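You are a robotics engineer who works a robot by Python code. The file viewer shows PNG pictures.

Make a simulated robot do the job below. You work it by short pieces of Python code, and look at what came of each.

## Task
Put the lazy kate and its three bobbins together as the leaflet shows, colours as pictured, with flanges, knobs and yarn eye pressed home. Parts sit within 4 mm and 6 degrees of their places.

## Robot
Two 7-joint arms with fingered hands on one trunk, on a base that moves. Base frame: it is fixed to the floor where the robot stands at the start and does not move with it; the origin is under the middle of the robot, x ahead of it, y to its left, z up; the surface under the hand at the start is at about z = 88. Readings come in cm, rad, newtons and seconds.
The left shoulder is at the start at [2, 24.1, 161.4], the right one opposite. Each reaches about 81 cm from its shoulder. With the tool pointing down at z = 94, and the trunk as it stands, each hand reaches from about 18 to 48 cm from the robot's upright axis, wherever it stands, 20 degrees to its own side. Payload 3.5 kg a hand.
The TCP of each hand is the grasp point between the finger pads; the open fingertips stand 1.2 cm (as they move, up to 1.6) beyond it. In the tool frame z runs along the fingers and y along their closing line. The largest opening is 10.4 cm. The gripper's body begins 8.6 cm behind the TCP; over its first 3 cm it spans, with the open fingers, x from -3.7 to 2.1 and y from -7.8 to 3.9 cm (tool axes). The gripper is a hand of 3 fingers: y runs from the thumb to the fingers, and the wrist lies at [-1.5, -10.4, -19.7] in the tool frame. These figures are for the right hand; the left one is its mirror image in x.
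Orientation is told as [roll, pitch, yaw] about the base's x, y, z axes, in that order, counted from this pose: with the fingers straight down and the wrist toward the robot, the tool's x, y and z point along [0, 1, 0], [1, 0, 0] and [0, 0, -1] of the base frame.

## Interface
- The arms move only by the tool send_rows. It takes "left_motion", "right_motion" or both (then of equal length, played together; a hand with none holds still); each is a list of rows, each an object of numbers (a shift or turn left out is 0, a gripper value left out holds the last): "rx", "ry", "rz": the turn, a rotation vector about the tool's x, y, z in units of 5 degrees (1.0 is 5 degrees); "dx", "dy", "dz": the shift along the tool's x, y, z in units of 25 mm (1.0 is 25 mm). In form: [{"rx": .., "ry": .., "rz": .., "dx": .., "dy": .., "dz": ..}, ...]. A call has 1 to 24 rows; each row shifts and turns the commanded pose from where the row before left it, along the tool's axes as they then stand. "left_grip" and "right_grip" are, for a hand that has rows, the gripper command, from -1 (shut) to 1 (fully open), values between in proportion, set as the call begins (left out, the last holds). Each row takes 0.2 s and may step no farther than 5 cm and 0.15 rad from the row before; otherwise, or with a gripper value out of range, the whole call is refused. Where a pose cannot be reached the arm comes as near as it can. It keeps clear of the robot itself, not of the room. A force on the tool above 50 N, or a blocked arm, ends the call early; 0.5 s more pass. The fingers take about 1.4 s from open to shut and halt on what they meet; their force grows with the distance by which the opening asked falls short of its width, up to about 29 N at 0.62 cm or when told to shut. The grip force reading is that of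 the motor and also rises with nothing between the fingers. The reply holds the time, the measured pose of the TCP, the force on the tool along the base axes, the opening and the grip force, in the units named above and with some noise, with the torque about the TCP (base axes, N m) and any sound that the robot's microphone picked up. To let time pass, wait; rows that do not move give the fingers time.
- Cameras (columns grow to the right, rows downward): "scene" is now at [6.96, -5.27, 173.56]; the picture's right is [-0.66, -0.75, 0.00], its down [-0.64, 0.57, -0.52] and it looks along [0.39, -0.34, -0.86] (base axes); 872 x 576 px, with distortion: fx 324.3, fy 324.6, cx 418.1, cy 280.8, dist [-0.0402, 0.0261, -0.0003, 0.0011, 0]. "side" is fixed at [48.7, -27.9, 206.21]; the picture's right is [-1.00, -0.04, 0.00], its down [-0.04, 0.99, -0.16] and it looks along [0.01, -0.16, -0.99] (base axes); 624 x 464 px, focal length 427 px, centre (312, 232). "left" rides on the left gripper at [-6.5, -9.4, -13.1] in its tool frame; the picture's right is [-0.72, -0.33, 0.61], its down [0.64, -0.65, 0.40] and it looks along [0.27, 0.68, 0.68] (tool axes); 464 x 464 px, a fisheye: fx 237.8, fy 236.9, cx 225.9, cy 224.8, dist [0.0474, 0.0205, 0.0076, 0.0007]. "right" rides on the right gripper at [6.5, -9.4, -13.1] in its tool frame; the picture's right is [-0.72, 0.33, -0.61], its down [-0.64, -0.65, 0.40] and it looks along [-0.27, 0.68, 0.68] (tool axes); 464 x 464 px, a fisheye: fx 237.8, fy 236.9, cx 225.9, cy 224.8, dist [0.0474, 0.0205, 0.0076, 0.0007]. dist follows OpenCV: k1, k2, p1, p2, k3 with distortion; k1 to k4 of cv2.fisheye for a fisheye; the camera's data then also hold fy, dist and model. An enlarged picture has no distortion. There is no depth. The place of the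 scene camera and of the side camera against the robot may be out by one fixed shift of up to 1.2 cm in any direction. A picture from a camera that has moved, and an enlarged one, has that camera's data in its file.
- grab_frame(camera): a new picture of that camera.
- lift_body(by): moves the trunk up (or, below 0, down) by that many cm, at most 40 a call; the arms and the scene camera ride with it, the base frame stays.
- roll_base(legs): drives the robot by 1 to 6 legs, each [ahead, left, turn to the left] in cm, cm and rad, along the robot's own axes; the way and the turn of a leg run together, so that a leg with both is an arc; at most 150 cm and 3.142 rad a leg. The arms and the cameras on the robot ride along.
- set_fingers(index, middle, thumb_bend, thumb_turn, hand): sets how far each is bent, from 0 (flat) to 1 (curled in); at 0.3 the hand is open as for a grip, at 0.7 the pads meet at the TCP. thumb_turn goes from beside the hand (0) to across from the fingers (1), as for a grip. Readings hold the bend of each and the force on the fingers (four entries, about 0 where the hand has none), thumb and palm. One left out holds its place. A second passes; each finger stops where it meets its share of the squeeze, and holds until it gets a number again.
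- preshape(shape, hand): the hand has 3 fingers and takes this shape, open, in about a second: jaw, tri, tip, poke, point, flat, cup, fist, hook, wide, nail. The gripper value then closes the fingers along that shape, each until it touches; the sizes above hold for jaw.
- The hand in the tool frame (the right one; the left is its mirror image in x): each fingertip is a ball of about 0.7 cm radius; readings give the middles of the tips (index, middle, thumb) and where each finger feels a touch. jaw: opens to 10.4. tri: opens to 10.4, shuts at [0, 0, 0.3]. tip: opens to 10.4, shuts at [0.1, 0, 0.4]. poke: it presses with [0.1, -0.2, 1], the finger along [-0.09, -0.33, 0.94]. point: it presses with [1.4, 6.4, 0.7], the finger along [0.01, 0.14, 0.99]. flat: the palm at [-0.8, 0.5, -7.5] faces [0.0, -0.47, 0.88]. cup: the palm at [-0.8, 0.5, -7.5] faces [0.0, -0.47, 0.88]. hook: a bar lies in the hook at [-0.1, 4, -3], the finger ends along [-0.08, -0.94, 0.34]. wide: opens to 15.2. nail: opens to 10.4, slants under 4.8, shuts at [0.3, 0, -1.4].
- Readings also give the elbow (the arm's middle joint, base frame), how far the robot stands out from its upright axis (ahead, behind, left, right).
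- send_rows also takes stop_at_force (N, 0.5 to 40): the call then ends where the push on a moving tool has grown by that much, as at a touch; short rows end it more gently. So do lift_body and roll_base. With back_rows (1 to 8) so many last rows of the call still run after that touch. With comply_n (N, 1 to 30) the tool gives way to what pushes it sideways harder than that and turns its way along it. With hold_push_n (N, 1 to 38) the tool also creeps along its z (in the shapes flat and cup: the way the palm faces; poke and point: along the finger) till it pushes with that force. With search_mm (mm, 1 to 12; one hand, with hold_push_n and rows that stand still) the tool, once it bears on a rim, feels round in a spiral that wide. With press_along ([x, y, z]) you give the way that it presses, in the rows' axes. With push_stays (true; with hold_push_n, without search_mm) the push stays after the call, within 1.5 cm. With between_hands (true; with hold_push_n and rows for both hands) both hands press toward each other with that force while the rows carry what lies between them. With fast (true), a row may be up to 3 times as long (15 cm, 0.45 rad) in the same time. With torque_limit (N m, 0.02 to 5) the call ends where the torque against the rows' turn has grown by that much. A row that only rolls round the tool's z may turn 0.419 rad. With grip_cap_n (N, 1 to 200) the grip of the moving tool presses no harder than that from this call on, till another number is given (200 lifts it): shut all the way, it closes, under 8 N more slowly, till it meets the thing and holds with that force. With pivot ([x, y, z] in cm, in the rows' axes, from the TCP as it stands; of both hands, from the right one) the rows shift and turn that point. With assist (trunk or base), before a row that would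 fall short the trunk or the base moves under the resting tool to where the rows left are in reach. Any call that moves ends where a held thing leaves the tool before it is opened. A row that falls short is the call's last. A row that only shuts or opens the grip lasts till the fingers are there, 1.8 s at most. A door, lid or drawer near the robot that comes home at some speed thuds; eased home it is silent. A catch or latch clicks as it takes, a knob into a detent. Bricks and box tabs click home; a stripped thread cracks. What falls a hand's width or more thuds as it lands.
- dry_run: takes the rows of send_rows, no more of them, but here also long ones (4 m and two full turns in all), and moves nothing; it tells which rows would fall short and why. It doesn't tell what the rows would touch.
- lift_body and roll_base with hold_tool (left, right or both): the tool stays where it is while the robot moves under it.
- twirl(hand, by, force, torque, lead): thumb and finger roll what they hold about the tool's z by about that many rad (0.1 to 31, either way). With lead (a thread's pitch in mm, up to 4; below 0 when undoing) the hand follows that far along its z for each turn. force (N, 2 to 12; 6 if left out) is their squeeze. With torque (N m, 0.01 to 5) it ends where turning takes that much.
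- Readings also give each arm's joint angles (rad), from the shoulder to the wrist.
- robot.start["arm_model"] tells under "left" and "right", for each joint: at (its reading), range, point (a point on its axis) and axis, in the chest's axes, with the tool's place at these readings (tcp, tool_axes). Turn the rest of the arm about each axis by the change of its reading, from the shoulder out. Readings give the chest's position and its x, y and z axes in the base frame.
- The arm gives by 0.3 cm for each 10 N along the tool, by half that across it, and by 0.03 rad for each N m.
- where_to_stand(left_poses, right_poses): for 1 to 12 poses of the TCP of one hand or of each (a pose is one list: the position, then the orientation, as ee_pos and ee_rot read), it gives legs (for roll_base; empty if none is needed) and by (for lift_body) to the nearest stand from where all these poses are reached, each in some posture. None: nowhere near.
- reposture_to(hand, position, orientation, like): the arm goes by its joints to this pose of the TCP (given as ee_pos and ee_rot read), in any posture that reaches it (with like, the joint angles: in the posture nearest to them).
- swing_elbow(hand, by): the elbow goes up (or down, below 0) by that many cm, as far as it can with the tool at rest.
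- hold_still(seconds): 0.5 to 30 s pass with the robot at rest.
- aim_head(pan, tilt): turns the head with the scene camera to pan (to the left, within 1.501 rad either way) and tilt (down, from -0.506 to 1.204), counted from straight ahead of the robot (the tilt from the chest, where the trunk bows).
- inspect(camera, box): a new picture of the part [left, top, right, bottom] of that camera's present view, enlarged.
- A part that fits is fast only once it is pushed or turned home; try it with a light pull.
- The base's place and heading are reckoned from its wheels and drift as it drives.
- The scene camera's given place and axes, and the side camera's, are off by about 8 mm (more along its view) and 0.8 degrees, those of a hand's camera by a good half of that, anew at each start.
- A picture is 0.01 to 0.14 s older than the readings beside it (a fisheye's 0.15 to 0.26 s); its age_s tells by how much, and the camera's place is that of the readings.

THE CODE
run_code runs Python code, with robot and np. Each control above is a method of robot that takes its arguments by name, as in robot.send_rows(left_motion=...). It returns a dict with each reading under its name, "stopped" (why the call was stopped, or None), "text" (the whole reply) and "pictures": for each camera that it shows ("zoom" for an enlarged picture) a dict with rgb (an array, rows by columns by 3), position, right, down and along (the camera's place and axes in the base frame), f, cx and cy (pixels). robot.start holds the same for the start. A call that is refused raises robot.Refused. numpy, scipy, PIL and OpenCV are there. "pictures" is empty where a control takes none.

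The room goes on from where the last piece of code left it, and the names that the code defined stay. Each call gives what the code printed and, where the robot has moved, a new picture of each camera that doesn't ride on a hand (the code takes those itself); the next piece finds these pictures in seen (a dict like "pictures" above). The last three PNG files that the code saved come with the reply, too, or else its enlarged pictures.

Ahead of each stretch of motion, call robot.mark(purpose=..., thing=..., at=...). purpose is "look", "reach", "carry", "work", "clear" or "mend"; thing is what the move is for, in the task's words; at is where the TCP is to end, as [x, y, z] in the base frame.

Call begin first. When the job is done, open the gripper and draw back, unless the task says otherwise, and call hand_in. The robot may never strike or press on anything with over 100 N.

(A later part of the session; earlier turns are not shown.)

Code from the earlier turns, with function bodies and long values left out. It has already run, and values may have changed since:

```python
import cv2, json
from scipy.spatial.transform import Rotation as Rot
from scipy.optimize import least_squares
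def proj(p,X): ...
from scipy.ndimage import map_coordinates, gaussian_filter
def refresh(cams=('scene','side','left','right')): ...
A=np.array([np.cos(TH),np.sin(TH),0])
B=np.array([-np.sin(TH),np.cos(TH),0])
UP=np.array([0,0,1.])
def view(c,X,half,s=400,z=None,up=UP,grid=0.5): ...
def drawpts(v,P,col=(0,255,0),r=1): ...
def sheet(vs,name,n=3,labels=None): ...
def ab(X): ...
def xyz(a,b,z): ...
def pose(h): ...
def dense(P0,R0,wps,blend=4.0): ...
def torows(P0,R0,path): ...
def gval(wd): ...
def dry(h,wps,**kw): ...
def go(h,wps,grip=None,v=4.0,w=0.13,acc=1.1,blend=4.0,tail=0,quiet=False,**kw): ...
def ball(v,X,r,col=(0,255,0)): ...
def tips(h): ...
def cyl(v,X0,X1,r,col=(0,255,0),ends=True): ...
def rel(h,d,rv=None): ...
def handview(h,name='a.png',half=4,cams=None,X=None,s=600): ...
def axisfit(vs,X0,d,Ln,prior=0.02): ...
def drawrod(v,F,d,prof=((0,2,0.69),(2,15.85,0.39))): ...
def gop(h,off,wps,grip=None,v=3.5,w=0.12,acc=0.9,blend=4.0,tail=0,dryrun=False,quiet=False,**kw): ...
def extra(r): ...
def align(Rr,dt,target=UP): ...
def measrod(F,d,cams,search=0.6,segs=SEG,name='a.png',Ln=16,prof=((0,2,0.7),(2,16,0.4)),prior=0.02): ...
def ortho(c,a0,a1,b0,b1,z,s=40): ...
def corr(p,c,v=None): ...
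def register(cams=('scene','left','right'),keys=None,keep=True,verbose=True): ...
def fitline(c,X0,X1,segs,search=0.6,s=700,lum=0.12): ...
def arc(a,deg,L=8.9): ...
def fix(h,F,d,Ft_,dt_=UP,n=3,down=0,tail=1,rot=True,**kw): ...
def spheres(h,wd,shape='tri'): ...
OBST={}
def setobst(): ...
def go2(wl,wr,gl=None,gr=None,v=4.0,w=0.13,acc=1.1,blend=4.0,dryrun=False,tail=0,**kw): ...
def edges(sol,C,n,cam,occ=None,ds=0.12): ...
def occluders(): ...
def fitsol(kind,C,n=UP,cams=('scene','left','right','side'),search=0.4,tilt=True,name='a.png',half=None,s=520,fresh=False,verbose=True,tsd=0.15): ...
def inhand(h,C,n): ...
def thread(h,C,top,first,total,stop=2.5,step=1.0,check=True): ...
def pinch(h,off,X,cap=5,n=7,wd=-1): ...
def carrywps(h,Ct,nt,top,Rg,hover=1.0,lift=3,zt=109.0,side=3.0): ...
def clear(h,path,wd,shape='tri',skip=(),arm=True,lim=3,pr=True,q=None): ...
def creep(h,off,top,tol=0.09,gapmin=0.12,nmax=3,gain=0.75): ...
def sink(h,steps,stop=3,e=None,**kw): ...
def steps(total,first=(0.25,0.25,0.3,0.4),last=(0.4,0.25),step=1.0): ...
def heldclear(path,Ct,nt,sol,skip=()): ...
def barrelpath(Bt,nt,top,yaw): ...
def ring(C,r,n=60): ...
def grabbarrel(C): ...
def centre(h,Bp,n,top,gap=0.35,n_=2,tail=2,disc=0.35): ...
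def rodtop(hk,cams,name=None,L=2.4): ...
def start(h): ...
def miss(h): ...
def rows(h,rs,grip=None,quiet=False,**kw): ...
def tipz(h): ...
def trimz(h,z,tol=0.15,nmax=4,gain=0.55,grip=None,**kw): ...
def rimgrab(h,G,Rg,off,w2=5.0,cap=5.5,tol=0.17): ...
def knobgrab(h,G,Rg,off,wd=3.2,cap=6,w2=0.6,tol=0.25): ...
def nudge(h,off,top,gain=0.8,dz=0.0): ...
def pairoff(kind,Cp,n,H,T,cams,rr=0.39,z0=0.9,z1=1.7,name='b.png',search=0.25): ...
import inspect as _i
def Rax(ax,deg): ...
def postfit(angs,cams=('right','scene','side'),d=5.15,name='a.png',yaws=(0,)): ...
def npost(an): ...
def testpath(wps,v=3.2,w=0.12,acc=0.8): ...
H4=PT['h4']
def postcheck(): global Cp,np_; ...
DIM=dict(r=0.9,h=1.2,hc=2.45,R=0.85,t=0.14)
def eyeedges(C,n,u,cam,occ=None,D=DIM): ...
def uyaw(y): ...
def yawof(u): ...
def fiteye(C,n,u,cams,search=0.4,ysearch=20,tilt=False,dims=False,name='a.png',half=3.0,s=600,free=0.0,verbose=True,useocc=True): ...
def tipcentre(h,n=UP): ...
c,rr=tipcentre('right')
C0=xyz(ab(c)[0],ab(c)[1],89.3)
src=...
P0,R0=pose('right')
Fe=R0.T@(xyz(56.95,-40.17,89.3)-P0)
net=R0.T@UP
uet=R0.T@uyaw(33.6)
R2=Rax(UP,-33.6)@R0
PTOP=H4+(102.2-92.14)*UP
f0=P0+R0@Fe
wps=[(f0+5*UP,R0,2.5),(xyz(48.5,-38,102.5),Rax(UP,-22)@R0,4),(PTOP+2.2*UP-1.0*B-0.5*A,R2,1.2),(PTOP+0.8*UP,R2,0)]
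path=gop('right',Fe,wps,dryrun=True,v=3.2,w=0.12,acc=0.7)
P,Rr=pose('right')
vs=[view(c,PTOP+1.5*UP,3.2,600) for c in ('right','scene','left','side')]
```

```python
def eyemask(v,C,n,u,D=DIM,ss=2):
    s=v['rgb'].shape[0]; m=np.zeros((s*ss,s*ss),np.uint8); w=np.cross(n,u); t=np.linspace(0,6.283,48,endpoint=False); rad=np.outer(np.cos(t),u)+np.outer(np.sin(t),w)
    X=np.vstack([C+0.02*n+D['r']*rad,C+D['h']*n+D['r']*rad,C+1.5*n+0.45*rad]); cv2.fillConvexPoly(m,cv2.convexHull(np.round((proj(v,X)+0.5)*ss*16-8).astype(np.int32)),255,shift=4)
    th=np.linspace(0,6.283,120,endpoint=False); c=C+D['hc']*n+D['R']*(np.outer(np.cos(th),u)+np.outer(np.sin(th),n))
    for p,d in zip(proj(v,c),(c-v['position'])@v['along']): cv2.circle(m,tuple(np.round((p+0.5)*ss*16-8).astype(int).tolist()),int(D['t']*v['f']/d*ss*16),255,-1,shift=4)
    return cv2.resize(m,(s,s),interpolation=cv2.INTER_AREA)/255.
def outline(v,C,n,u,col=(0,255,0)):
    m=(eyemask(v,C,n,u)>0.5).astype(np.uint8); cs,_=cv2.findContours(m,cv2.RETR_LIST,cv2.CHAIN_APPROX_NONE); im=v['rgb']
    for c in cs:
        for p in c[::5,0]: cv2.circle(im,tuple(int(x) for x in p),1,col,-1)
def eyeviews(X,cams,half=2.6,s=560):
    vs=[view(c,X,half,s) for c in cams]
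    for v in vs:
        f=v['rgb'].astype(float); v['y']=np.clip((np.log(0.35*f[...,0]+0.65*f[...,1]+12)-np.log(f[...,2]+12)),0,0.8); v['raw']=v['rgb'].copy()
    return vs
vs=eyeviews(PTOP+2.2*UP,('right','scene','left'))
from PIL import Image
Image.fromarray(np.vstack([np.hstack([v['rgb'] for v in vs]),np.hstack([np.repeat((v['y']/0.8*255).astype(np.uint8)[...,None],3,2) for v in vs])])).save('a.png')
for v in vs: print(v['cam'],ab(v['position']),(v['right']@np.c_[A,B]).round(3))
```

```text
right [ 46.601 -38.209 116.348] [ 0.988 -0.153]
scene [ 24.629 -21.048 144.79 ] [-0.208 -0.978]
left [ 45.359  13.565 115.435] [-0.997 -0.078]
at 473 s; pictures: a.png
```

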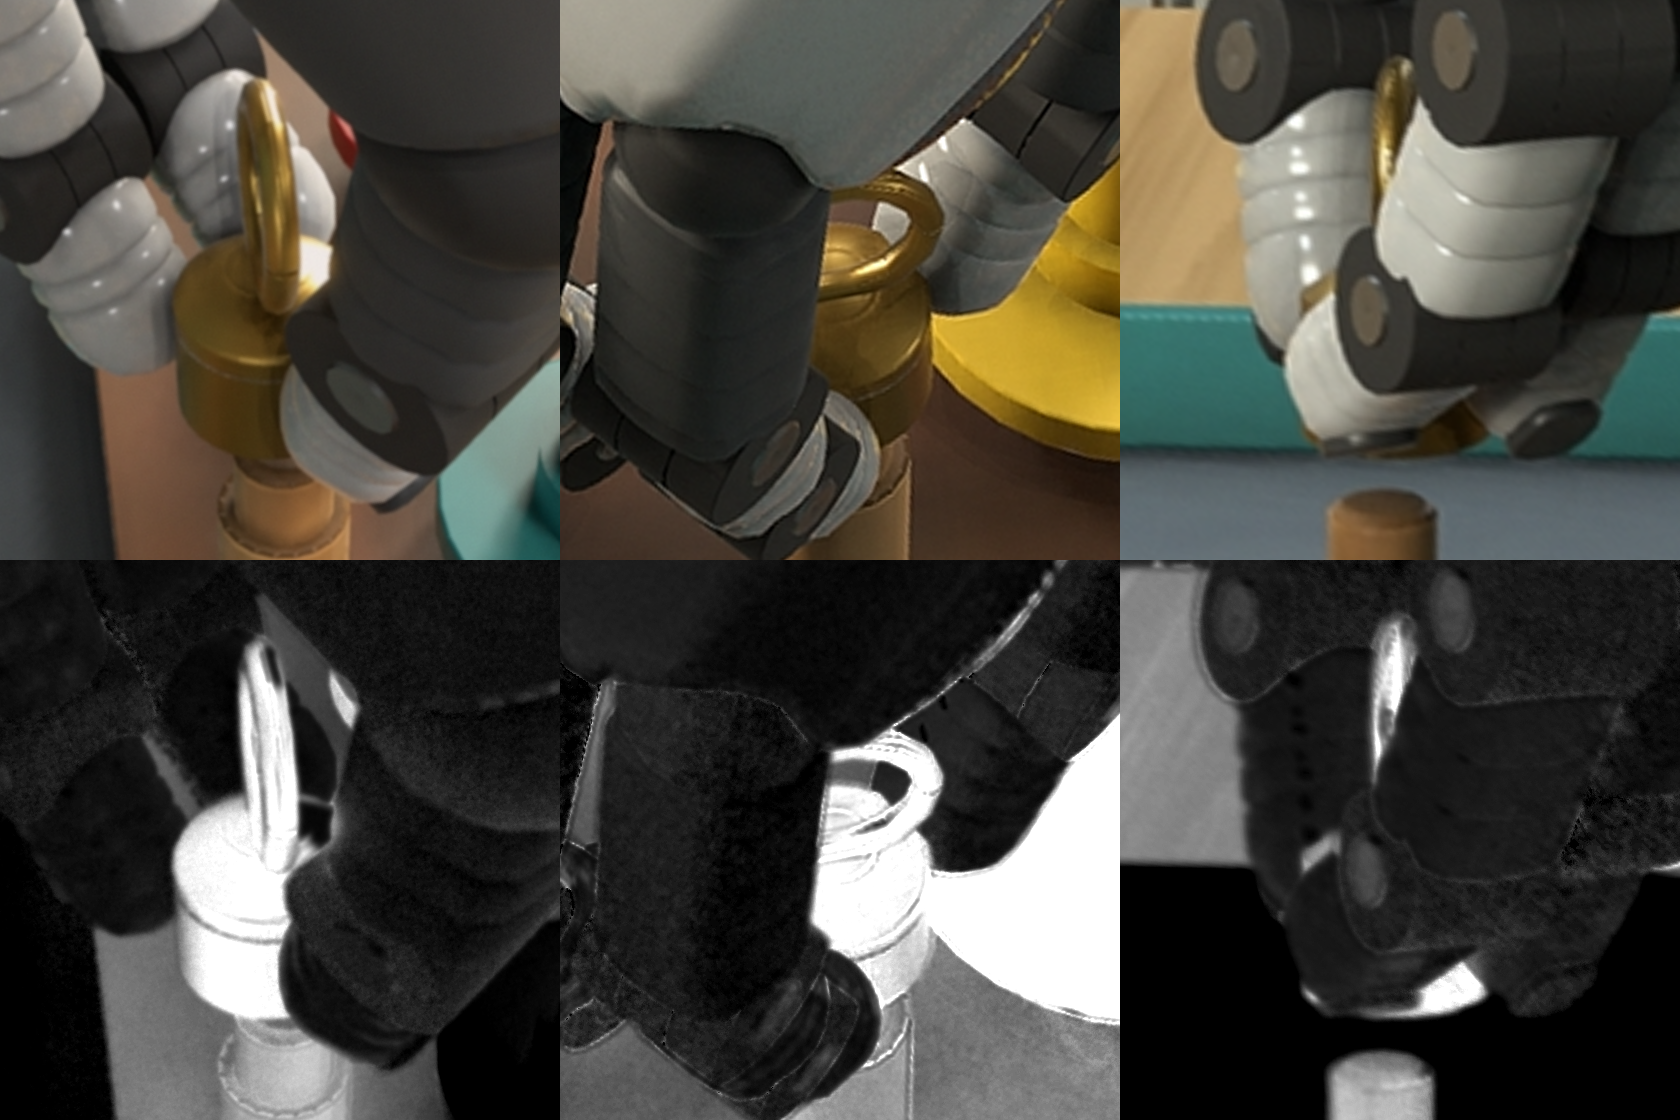

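```python
from scipy.ndimage import distance_transform_edt as edt
def bpts(v,rois):
    out=[]
    for x0,y0,x1,y1,th in rois:
        m=(gaussian_filter(v['y'],1.2)>th).astype(np.uint8); cs,_=cv2.findContours(m,cv2.RETR_LIST,cv2.CHAIN_APPROX_NONE)
        p=np.vstack([c[:,0] for c in cs if len(c)>25]); p=p[(p[:,0]>=x0)&(p[:,0]<=x1)&(p[:,1]>=y0)&(p[:,1]<=y1)]; out.append(p[::2])
    return np.vstack(out).astype(float)
def sdist(v,pts,C,n,u,D=DIM):
    """signed distance (cm) of the pixels' rays from the eye's outline"""
    w=np.cross(n,u); t=np.linspace(0,6.283,48,endpoint=False); rad=np.outer(np.cos(t),u)+np.outer(np.sin(t),w)
    X=np.vstack([C+0.02*n+D['r']*rad,C+D['h']*n+D['r']*rad,C+1.5*n+0.45*rad]); from scipy.spatial import ConvexHull
    eq=ConvexHull(proj(v,X)).equations; d1=(pts@eq[:,:2].T+eq[:,2]).max(1)
    th=np.linspace(0,6.283,240,endpoint=False); c=C+D['hc']*n+D['R']*(np.outer(np.cos(th),u)+np.outer(np.sin(th),n)); r=D['t']*v['f']/((c-v['position'])@v['along'])
    d2=(np.linalg.norm(pts[:,None]-proj(v,c)[None],axis=2)-r).min(1)
    return np.minimum(d1,d2)/v['scale']
def eyefit2(vs,C,n,u,name='a.png'):
    M=C+0.85*n
    def pose_(x,i):
        Rm=Rot.from_rotvec(x[0]*A+x[1]*B).as_matrix()@Rax(n,np.degrees(x[2])); v=vs[i]
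        return M+Rm@(C-M)+x[3+2*i]*v['right']+x[4+2*i]*v['down'],Rm@n,Rm@u
    f=lambda x:np.r_[np.concatenate([sdist(v,v['pts'],*pose_(x,i)) for i,v in enumerate(vs)])/0.02,x[:2]/0.1]
    x=np.zeros(3+2*len(vs))
    for fs in (4,1.5,0.8): o=least_squares(f,x,loss='cauchy',f_scale=fs,diff_step=None,x_scale=0.05); x=o.x
    res=[pose_(x,i) for i in range(len(vs))]
    for v,p in zip(vs,res):
        v['rgb']=v['raw'].copy(); outline(v,*p)
        for q in v['pts'][::2]: cv2.circle(v['rgb'],(int(q[0]),int(q[1])),1,(255,0,255),-1)
    sheet(vs,name,len(vs)); n,u=res[0][1:]
    print('tilt',np.degrees([n@A,n@B]).round(1),'ring yaw',round(yawof(u),1),'median res',np.median(np.abs(o.fun)).round(2)*0.02); return res
vs[0]['pts']=bpts(vs[0],[(228,72,256,228,0.45),(272,125,305,232,0.45),(168,232,238,380,0.5),(170,385,275,462,0.62)])
vs[1]['pts']=bpts(vs[1],[(345,170,390,268,0.45),(322,203,356,250,0.45),(358,280,378,306,0.45),(345,388,375,435,0.6)])
vs[2]['pts']=bpts(vs[2],[(245,52,272,210,0.4),(272,52,292,62,0.35),(178,282,186,305,0.4),(182,440,368,462,0.3)])
P,Rr=pose('right'); res=eyefit2(vs,P+Rr@Fe-0.2*UP,Rr@net,Rr@uet)
def tenon(c):
    sol={'st':[(-0.9,-0.08,0.5),(-3.0,-1.08,0.69)],'hole':0.0,'skip':[(-3.0,0.69)]}
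    return fitsol(sol,PTOP,UP,cams=(c,),tilt=False,search=0.25,name=None,verbose=False,s=460)
tv=[]; M_=[]; d_=[]
for v,p in zip(vs,res):
    T,_,w=tenon(v['cam']); tv+=w; uv=(proj(v,p[0])-proj(v,T))[0]/v['scale']
    print(v['cam'],'tenon',ab(T),'foot',ab(p[0]),'right',uv[0].round(3),'gap',(-uv[1]/np.cos(np.radians(v['el']))).round(2))
    M_.append([v['right']@A,v['right']@B,v['right']@UP]); d_.append(uv[0]); M_.append(0.5*np.array([v['down']@A,v['down']@B,v['down']@UP])); d_.append(0.5*uv[1])
s=np.linalg.lstsq(np.array(M_),np.array(d_),rcond=None)[0]; print(s.round(3),(np.array(M_)@s-d_).round(3)); sheet(tv,'b.png',3)
```

```text
tilt [ 1.7 -1.7] ring yaw 9.2 median res 0.0256
right tenon [ 48.552 -26.    101.948] foot [ 48.429 -26.056 102.903] right -0.103 gap 0.75
code80:69: RuntimeWarning: invalid value encountered in scalar divide
  return -sum(sc(v,proj(v,C+x[:3]+v['X']@Rm.T),l) for v in vs)/N+(1e-3*(x[3]**2+x[4]**2)/9/tsd**2 if tilt else 0)
scene tenon [ 4.706e+11 -1.080e+11 -8.609e+11] foot [ 48.237 -25.984 102.775] right -0.449 gap 0.92
left tenon [ 48.676 -26.699 102.081] foot [ 48.427 -26.047 102.948] right 0.193 gap 0.63
[-0.101  0.403  0.709] [-0.058 -0.12   0.076  0.133 -0.123  0.018]
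at 473 s; pictures: a.png, b.png
```

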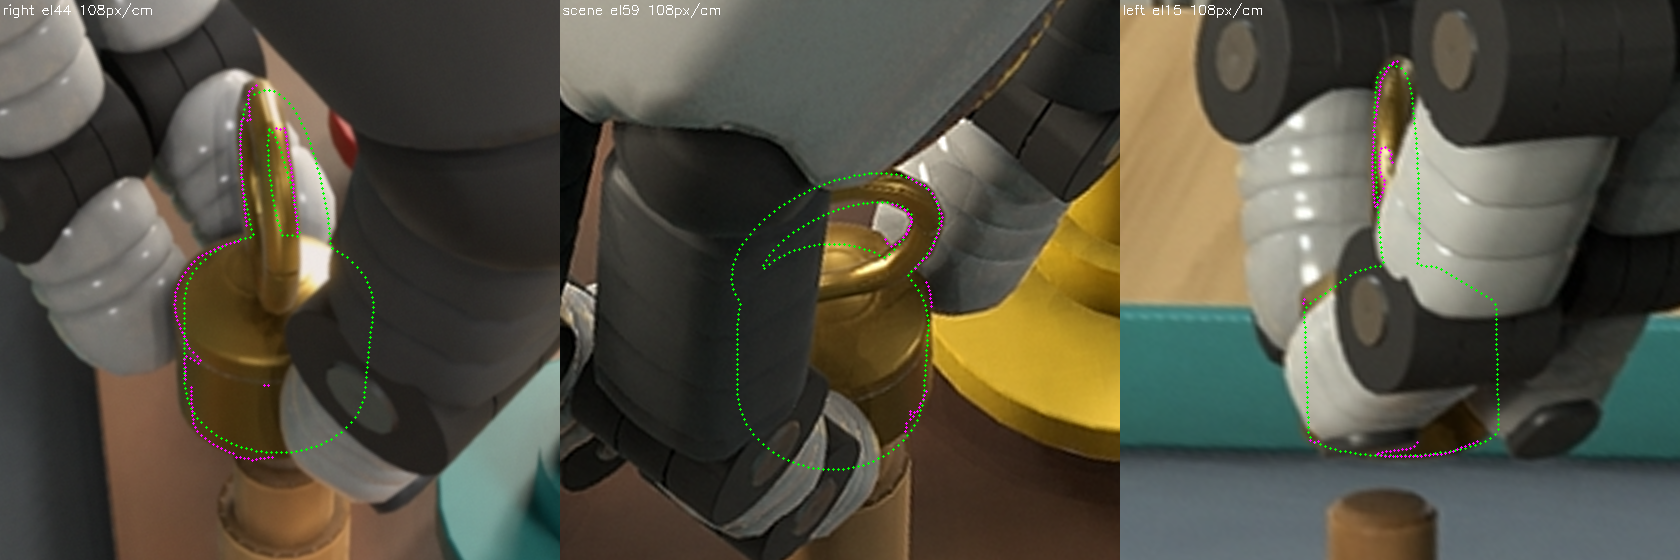

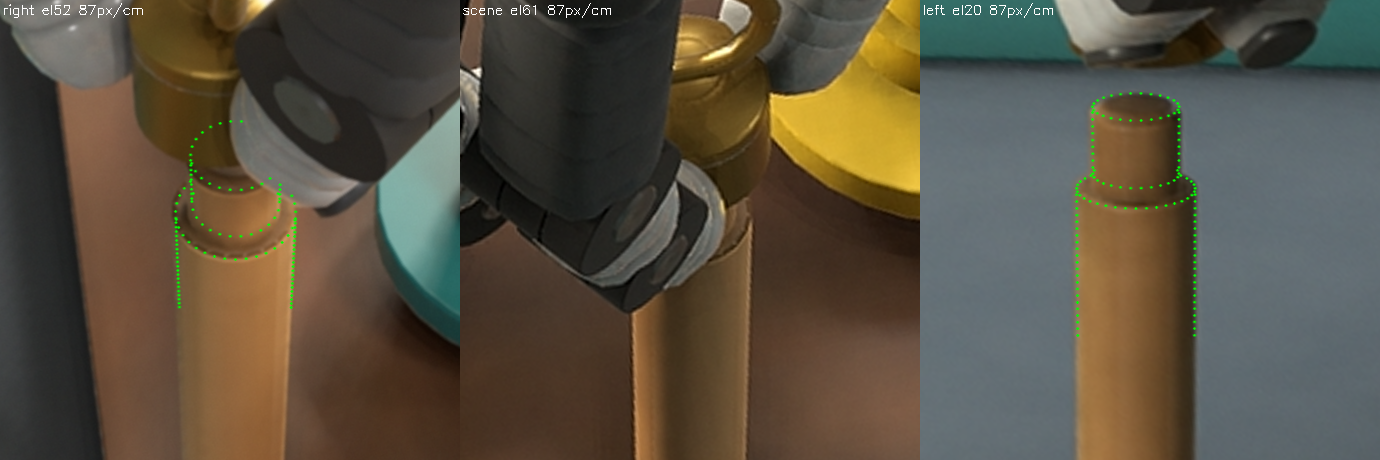

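```python
from scipy.spatial import ConvexHull
def sdist(v,pts,C,n,u,D=DIM):
    w=np.cross(n,u); t=np.linspace(0,6.283,48,endpoint=False); rad=np.outer(np.cos(t),u)+np.outer(np.sin(t),w)
    X=np.vstack([C+0.02*n+D['r']*rad,C+D['h']*n+D['r']*rad,C+1.5*n+0.45*rad])
    eq=ConvexHull(proj(v,X)).equations; d1=(pts@eq[:,:2].T+eq[:,2]).max(1)
    th=np.linspace(0,6.283,240,endpoint=False); c=C+D['hc']*n+D['R']*(np.outer(np.cos(th),u)+np.outer(np.sin(th),n)); r=D['t']*v['f']/((c-v['position'])@v['along']); pc=proj(v,c)
    d2=(np.linalg.norm(pts[:,None]-pc[None],axis=2)-r).min(1)
    if v.get('solid'):
        try:
            eq=ConvexHull(pc).equations; ins=(pts@eq[:,:2].T+eq[:,2]).max(1); d2=np.where(ins<0,ins-r.mean(),d2)
        except Exception: pass
    return np.minimum(d1,d2)/v['scale']
vs[0]['solid']=vs[2]['solid']=True
vs[0]['pts']=bpts(vs[0],[(228,72,250,100,0.4),(228,125,252,228,0.45),(280,125,305,232,0.45),(168,232,238,345,0.5),(170,385,275,462,0.62)])
vs[2]['pts']=bpts(vs[2],[(245,52,272,120,0.35),(245,120,256,210,0.35),(272,52,292,62,0.35),(178,282,186,305,0.4),(182,425,200,450,0.3),(230,450,330,462,0.3),(330,425,370,460,0.3)])
res=eyefit2(vs,P+Rr@Fe-0.2*UP,Rr@net,Rr@uet)
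def postcol(v,T,z0=1.5,z1=2.6,rr=0.69):
    w_=view(v['cam'],T-1.0*UP,2.6,560); lg=np.log(w_['rgb'].astype(float)+30); g=np.linalg.norm(np.gradient(gaussian_filter(lg,(2,1.2,0)),axis=1),axis=2)
    u0=proj(w_,T-z0*UP)[0]; u1=proj(w_,T-z1*UP)[0]; pr=np.median(g[int(u0[1]):int(u1[1])+6],axis=0); x=np.arange(len(pr)); best=None
    for r_ in (0.66,0.68,0.7):
        w=r_*w_['scale']; cs=u0[0]+np.arange(-0.3,0.3,0.005)*w_['scale']; sc_=np.sqrt(np.interp(cs-w,x,pr))+np.sqrt(np.interp(cs+w,x,pr))
        if best is None or sc_.max()>best[0]: best=(sc_.max(),cs[sc_.argmax()],w)
    for s_ in(-1,1): cv2.line(w_['rgb'],(int(best[1]+s_*best[2]),int(u0[1])),(int(best[1]+s_*best[2]),int(u1[1])),(0,255,255),1)
    return T+(best[1]-u0[0])/w_['scale']*w_['right'],w_
tv=[];M_=[];d_=[]
for v,p in zip(vs,res):
    T,w=postcol(v,PTOP,*((2.6,3.8) if v['cam']=='scene' else (2.0,3.0))); tv.append(w); outline(w,*p); uv=(proj(v,p[0])-proj(v,T))[0]/v['scale']
    print(v['cam'],'right',uv[0].round(3),'gap',(-uv[1]/np.cos(np.radians(v['el']))).round(2)); M_.append([v['right']@A,v['right']@B]); d_.append(uv[0])
s=np.linalg.lstsq(np.array(M_),np.array(d_),rcond=None)[0]; print(s.round(3),(np.array(M_)@s-d_).round(3)); sheet(tv,'b.png',3)
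```

```text
tilt [0.3 0.7] ring yaw -0.3 median res 0.008
right right -0.155 gap 0.6
scene right -0.043 gap 0.44
left right 0.141 gap 0.74
[-0.146  0.075] [-0.001  0.    -0.001]
at 473 s; pictures: a.png, b.png
```

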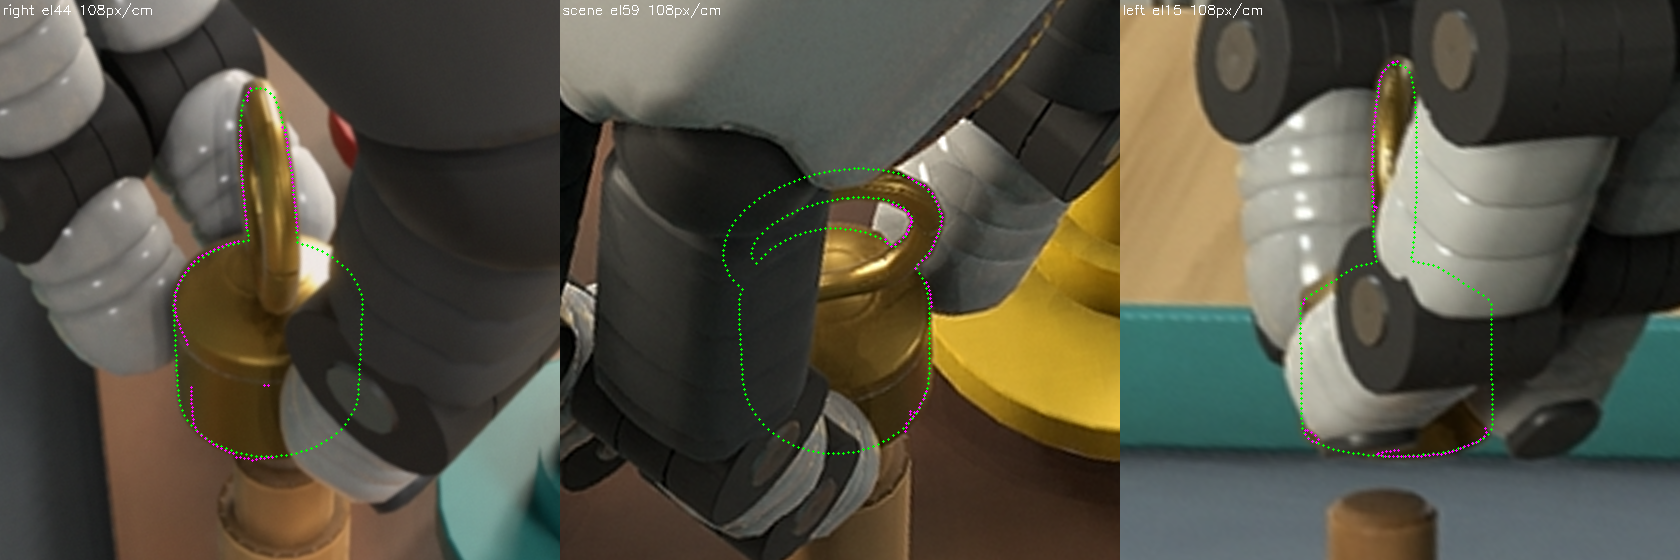

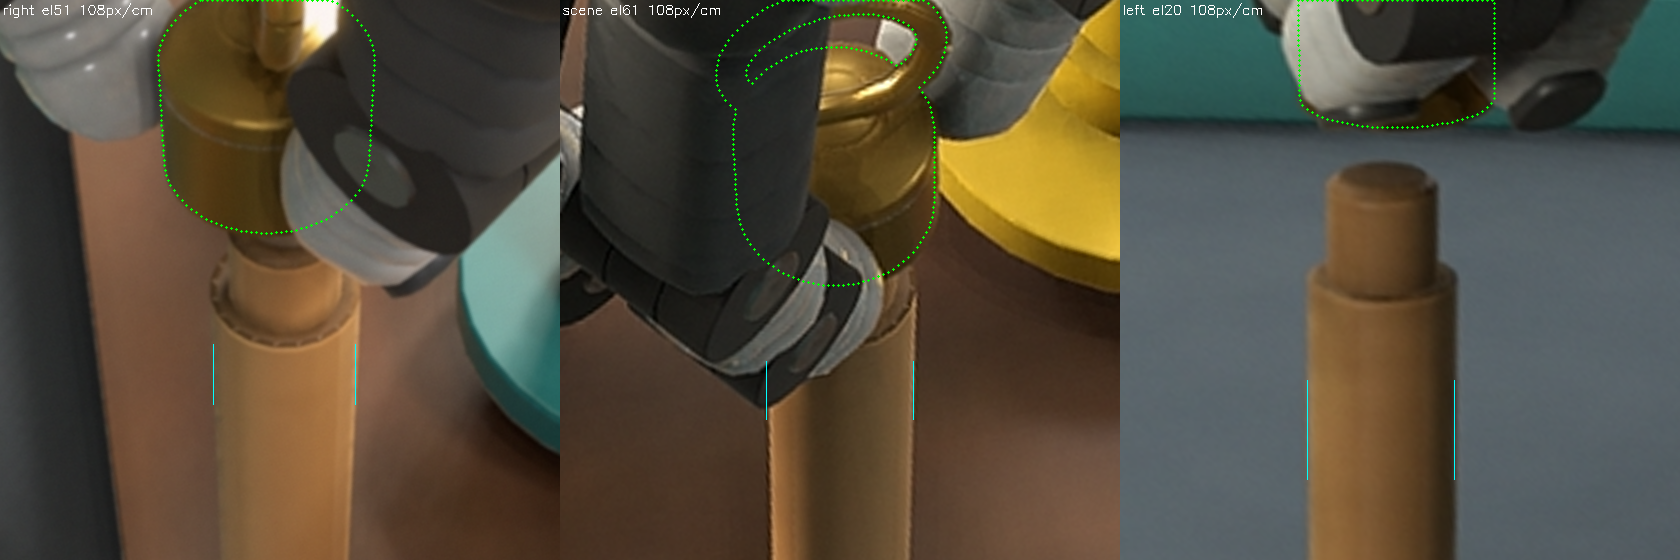

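```python
dv=s[0]*A+s[1]*B; z0=ab(pose('right')[0])[2]
robot.mark(purpose='work',thing='yarn eye',at=(pose('right')[0]-dv-1.9*UP).tolist())
r=sink('right',[0.15,0.2,0.2,0.2,0.2,0.25,0.25,0.2,0.2,0.15,0.15],e=-1.7*dv,stop=4)
print('down',z0-ab(pose('right')[0])[2])
refresh(('right','scene','left','side'))
vs=[view(c,PTOP+0.3*UP,3.0,560) for c in ('right','scene','left')]; sheet(vs,'a.png',3)
```

```text
t 475.9 stopped: None
  right pos [ 48.709 -26.366 102.276] rpy [ -5.   -0.3 118.9] F [-0.2, 0.0, 1.0] w 1.34 gf 4.5 q [1.662, 0.583, -1.929, 1.852, 2.079, -0.785, -1.15] elb [ 43. -60. 131.]
   tips [[0.88, 1.32, 0.33], [-0.94, 1.28, 0.37], [0.12, -1.21, 0.25]] ff [2.8, 1.9, 0.1, 0.0, 3.8, 0.0] tq [0.01, 0.01, 0.01]
down 2.0
at 476 s; pictures: scene, side, a.png
```

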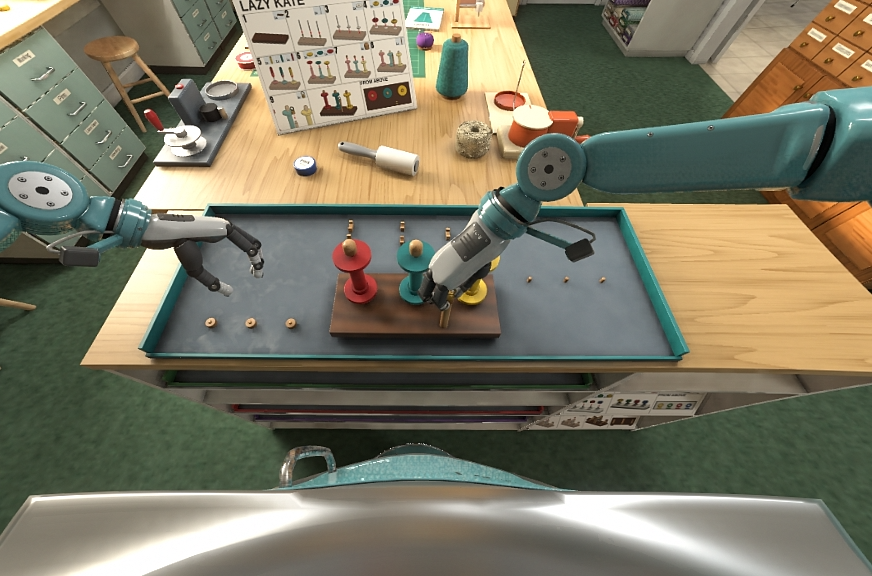

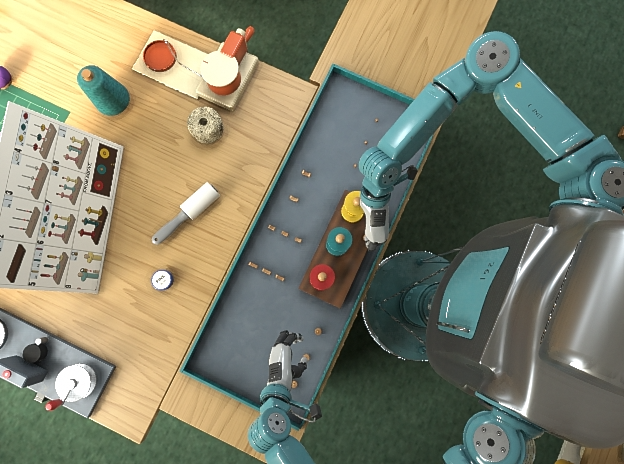

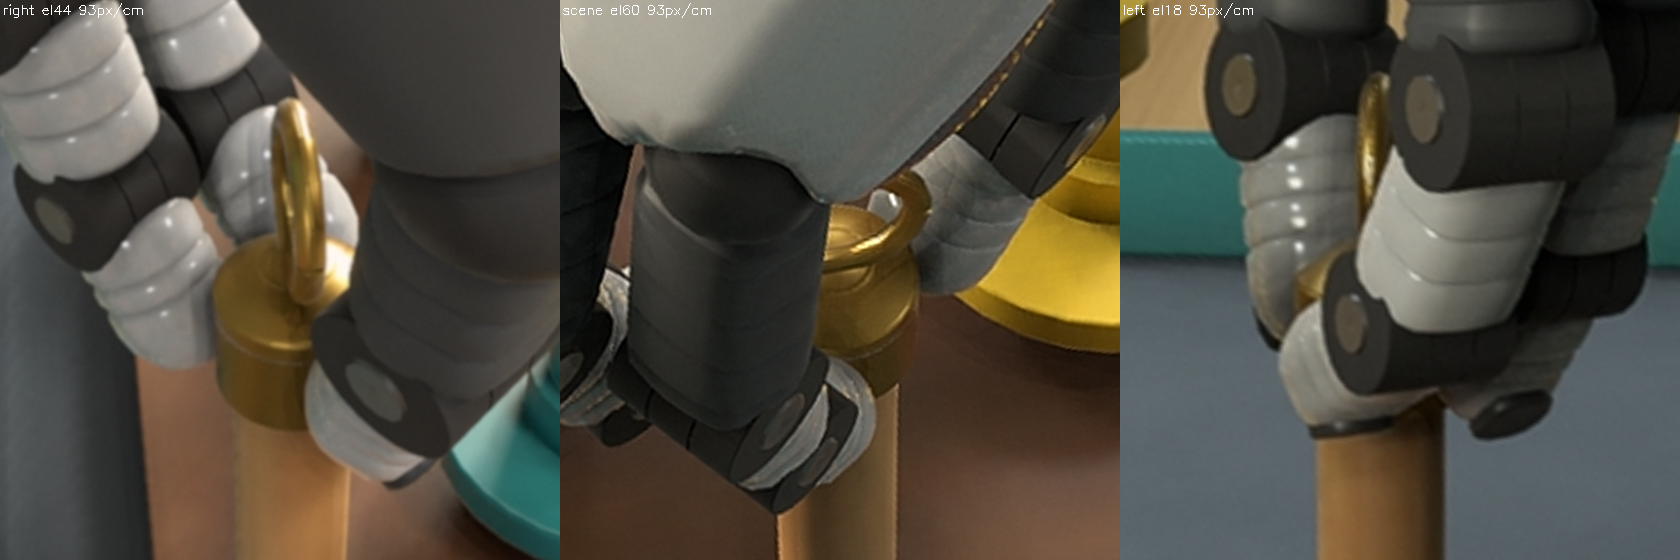

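```python
z0=ab(pose('right')[0])[2]
r=sink('right',[0.1,0.1,0.1,0.1],stop=5,grip_cap_n=8)
print('down',z0-ab(pose('right')[0])[2]); print(r['text'][-600:])
refresh(('right','scene','left','side'))
vs=[view(c,PTOP+0.3*UP,3.0,560) for c in ('right','scene','left')]; sheet(vs,'a.png',3)
```

```text
>> stopped in row 4 (right hand): the force on the tool changed by as much as was asked; the commanded pose now lies on the row's line, as far along as the tool got
t 477.4 stopped: stopped in row 4 (right hand): the force on the tool changed by as much as was asked; the commanded pose now lies on the row's line, as far along as the tool got
  right pos [ 48.82  -26.243 101.996] rpy [ -5.1  -0.5 118.9] F [-0.4, 0.7, 2.5] w 1.21 gf 7.5 q [1.655, 0.581, -1.927, 1.847, 2.073, -0.785, -1.15] elb [ 43. -60. 131.]
   tips [[0.94, 1.19, 0.46], [-0.89, 1.26, 0.26], [0.03, -1.23, 0.16]] ff [4.0, 3.2, 0.0, 0.0, 5.6, 0.1] tq [0.0, -0.03, 0.01]
down 0.28000000000000114
angles: [1.655, 0.581, -1.927, 1.847, 2.073, -0.785, -1.15]
right_elbow: [16.29, -72.6, 130.5]
right joints allow a turn about the tool's z of: [0.349, -2.618]
trunk travel left (down, up): [-40.4, 35.0]
robot x, y, heading: [3.2, -25.1, -0.405]
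stands out: [46.9, 24.0, 58.7, 45.2]
chest position: [4.99, -26.02, 130.9]
chest axes: [[0.9181, -0.3919, -0.0594], [0.3925, 0.9197, 0.0], [0.0546, -0.0233, 0.9982]]
head pan, tilt: [0.0, 1.0]
stopped in row 4 (right hand): the force on the tool changed by as much as was asked; the commanded pose now lies on the row's line, as far along as the tool got
at 477 s; pictures: scene, side, a.png
```

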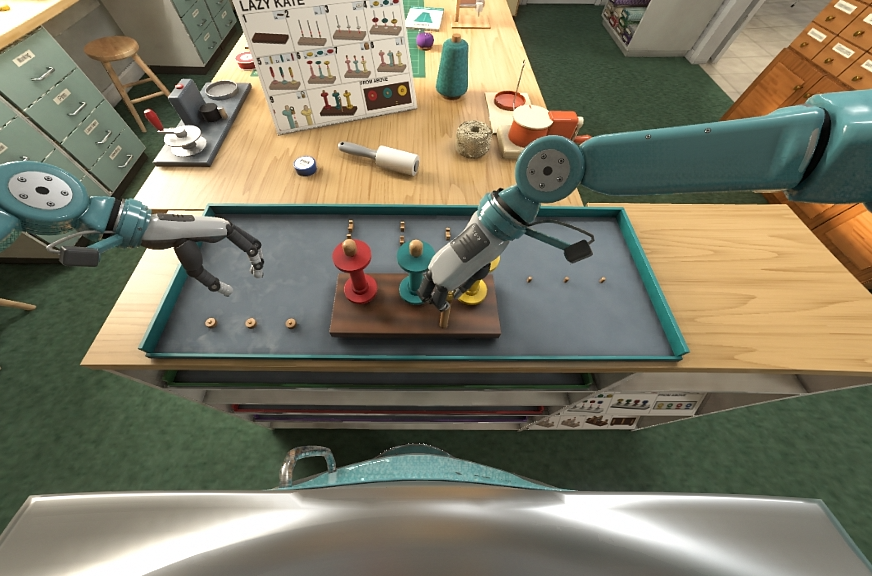

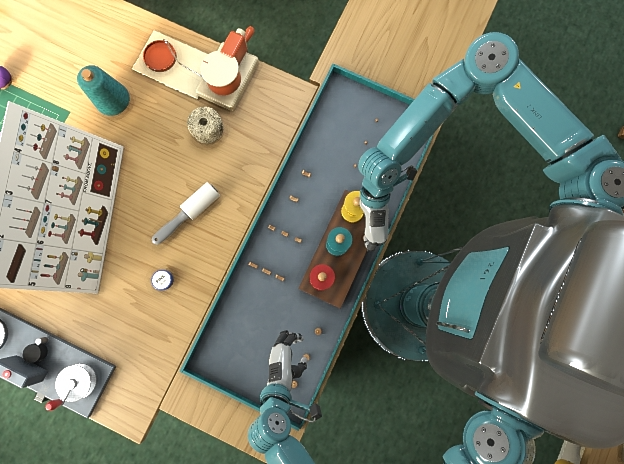

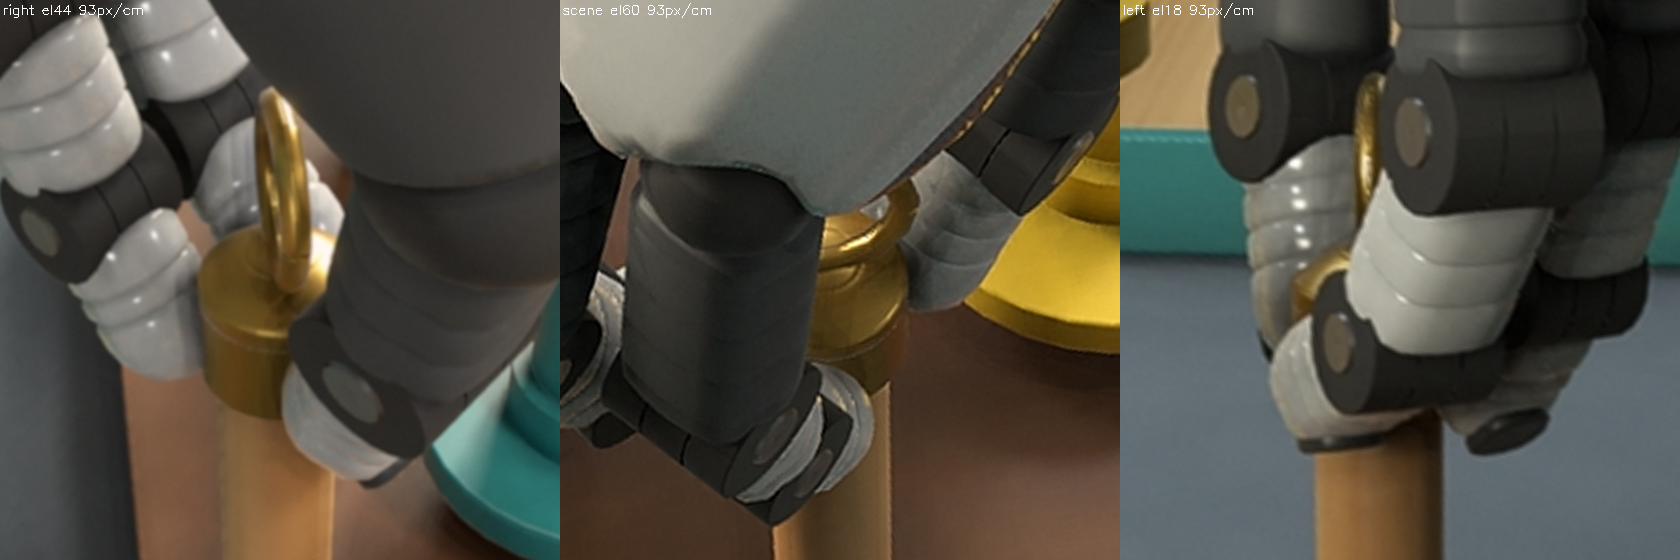

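```python
print({k:r[k] for k in r if 'sound' in k or 'heard' in k})
vs=eyeviews(PTOP+0.9*UP,('right','left'),half=2.6,s=760)
for v in vs: outline(v,xyz(48.55,-26.13,101.26),UP,uyaw(0))
sheet(vs,'a.png',2)
v=view('left',H4+6.5*UP,7.5,900); 
X,_=edges({'st':[(0,9.12,0.69)],'hole':0},H4,UP,v['position']); drawpts(v,X); outline(v,xyz(48.47,-26.13,101.26),UP,uyaw(0)); sheet([v],'b.png',1)
```

```text
{}
at 477 s; pictures: a.png, b.png
```

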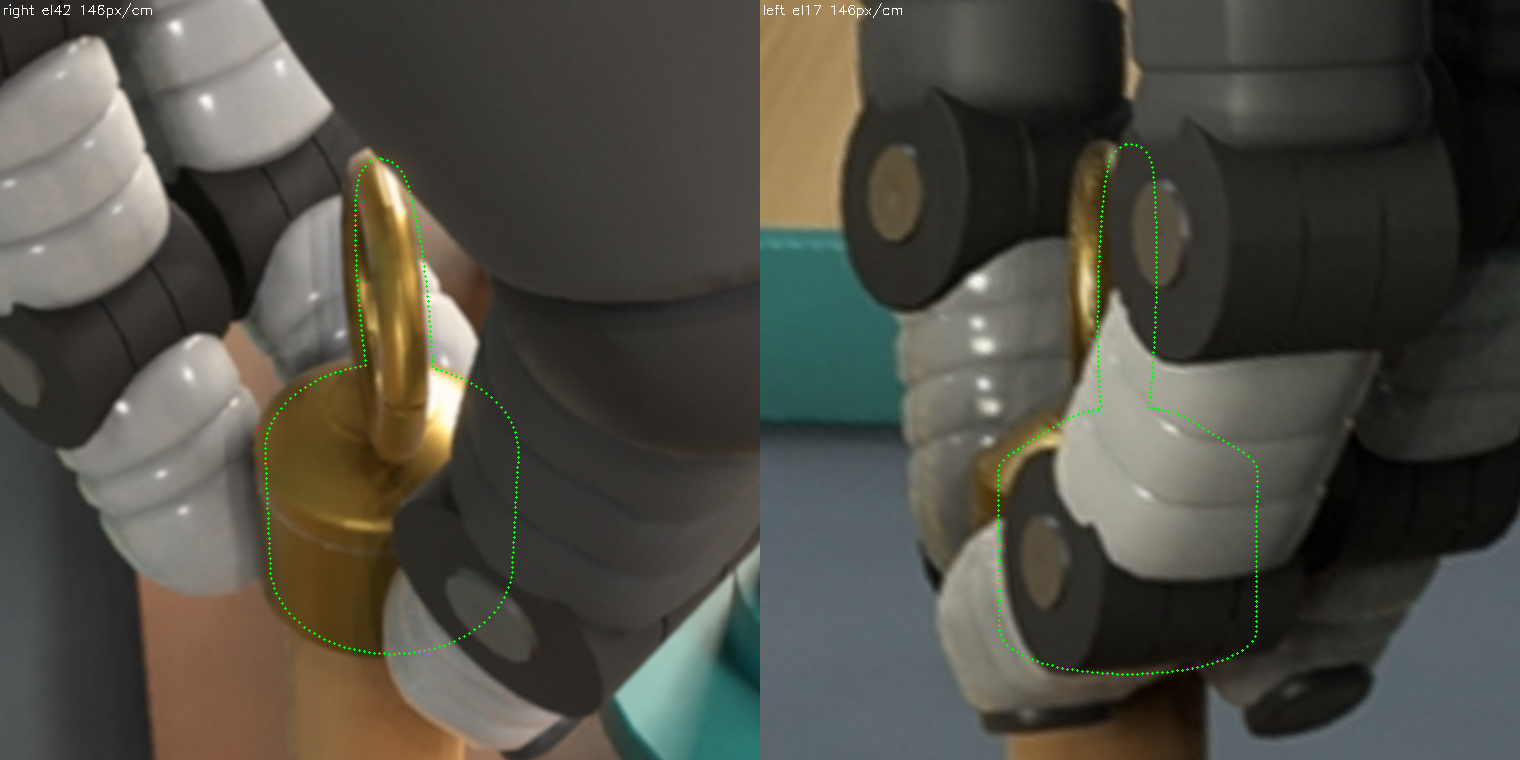

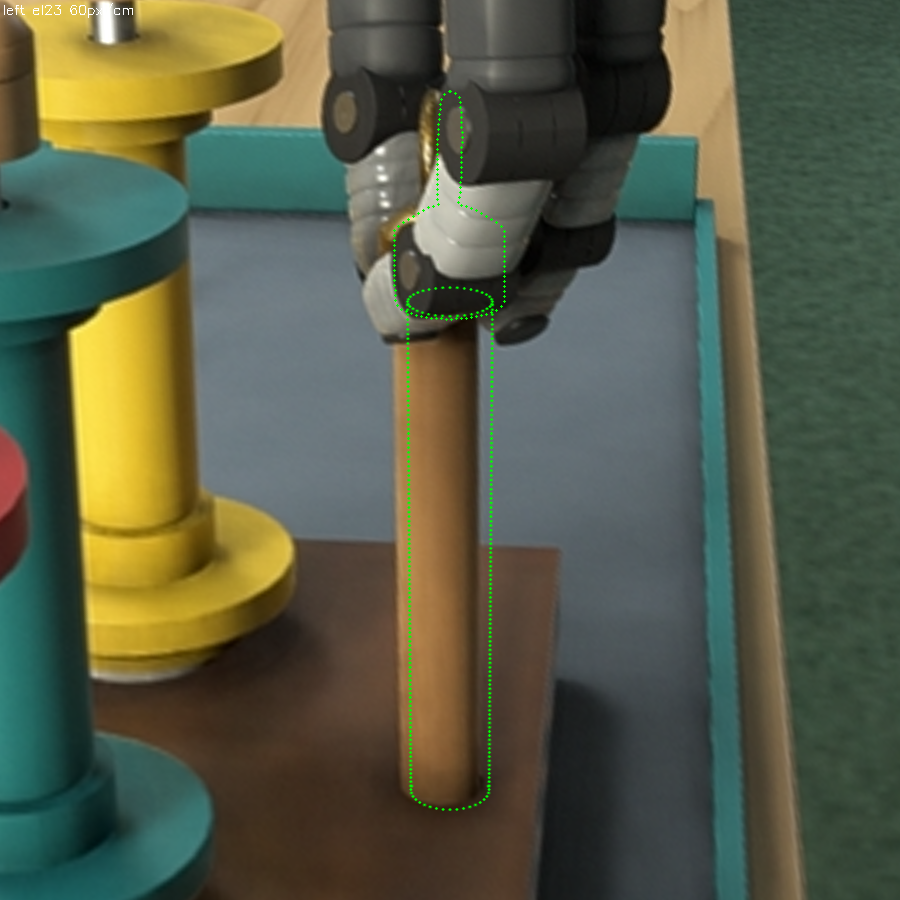

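```python
z0=ab(pose('right')[0])[2]
rs=[{}]*2+[rel('right',-x*UP-(0.05*A if i==0 else 0)) for i,x in enumerate([0.12,0.12,0.12,0.1,0.1])]
r=rows('right',rs,stop_at_force=10,grip_cap_n=20)
print('down',z0-ab(pose('right')[0])[2])
refresh(('right','scene','left','side'))
vs=[view(c,PTOP+0.3*UP,3.0,560) for c in ('right','scene','left')]; sheet(vs,'a.png',3)
```

```text
t 479.1 stopped: None
  right pos [ 48.678 -26.292 101.826] rpy [ -5.2  -0.5 118.7] F [-1.0, -0.9, 8.5] w 1.17 gf 20.2 q [1.649, 0.581, -1.925, 1.847, 2.07, -0.782, -1.154] elb [ 43. -60. 131.]
   tips [[0.93, 1.13, 0.31], [-1.05, 1.19, 0.29], [-0.02, -0.96, 0.2]] ff [10.5, 8.9, 0.1, 0.0, 17.4, 0.0] tq [0.02, 0.0, 0.0]
down 0.1700000000000017
at 479 s; pictures: scene, side, a.png
```

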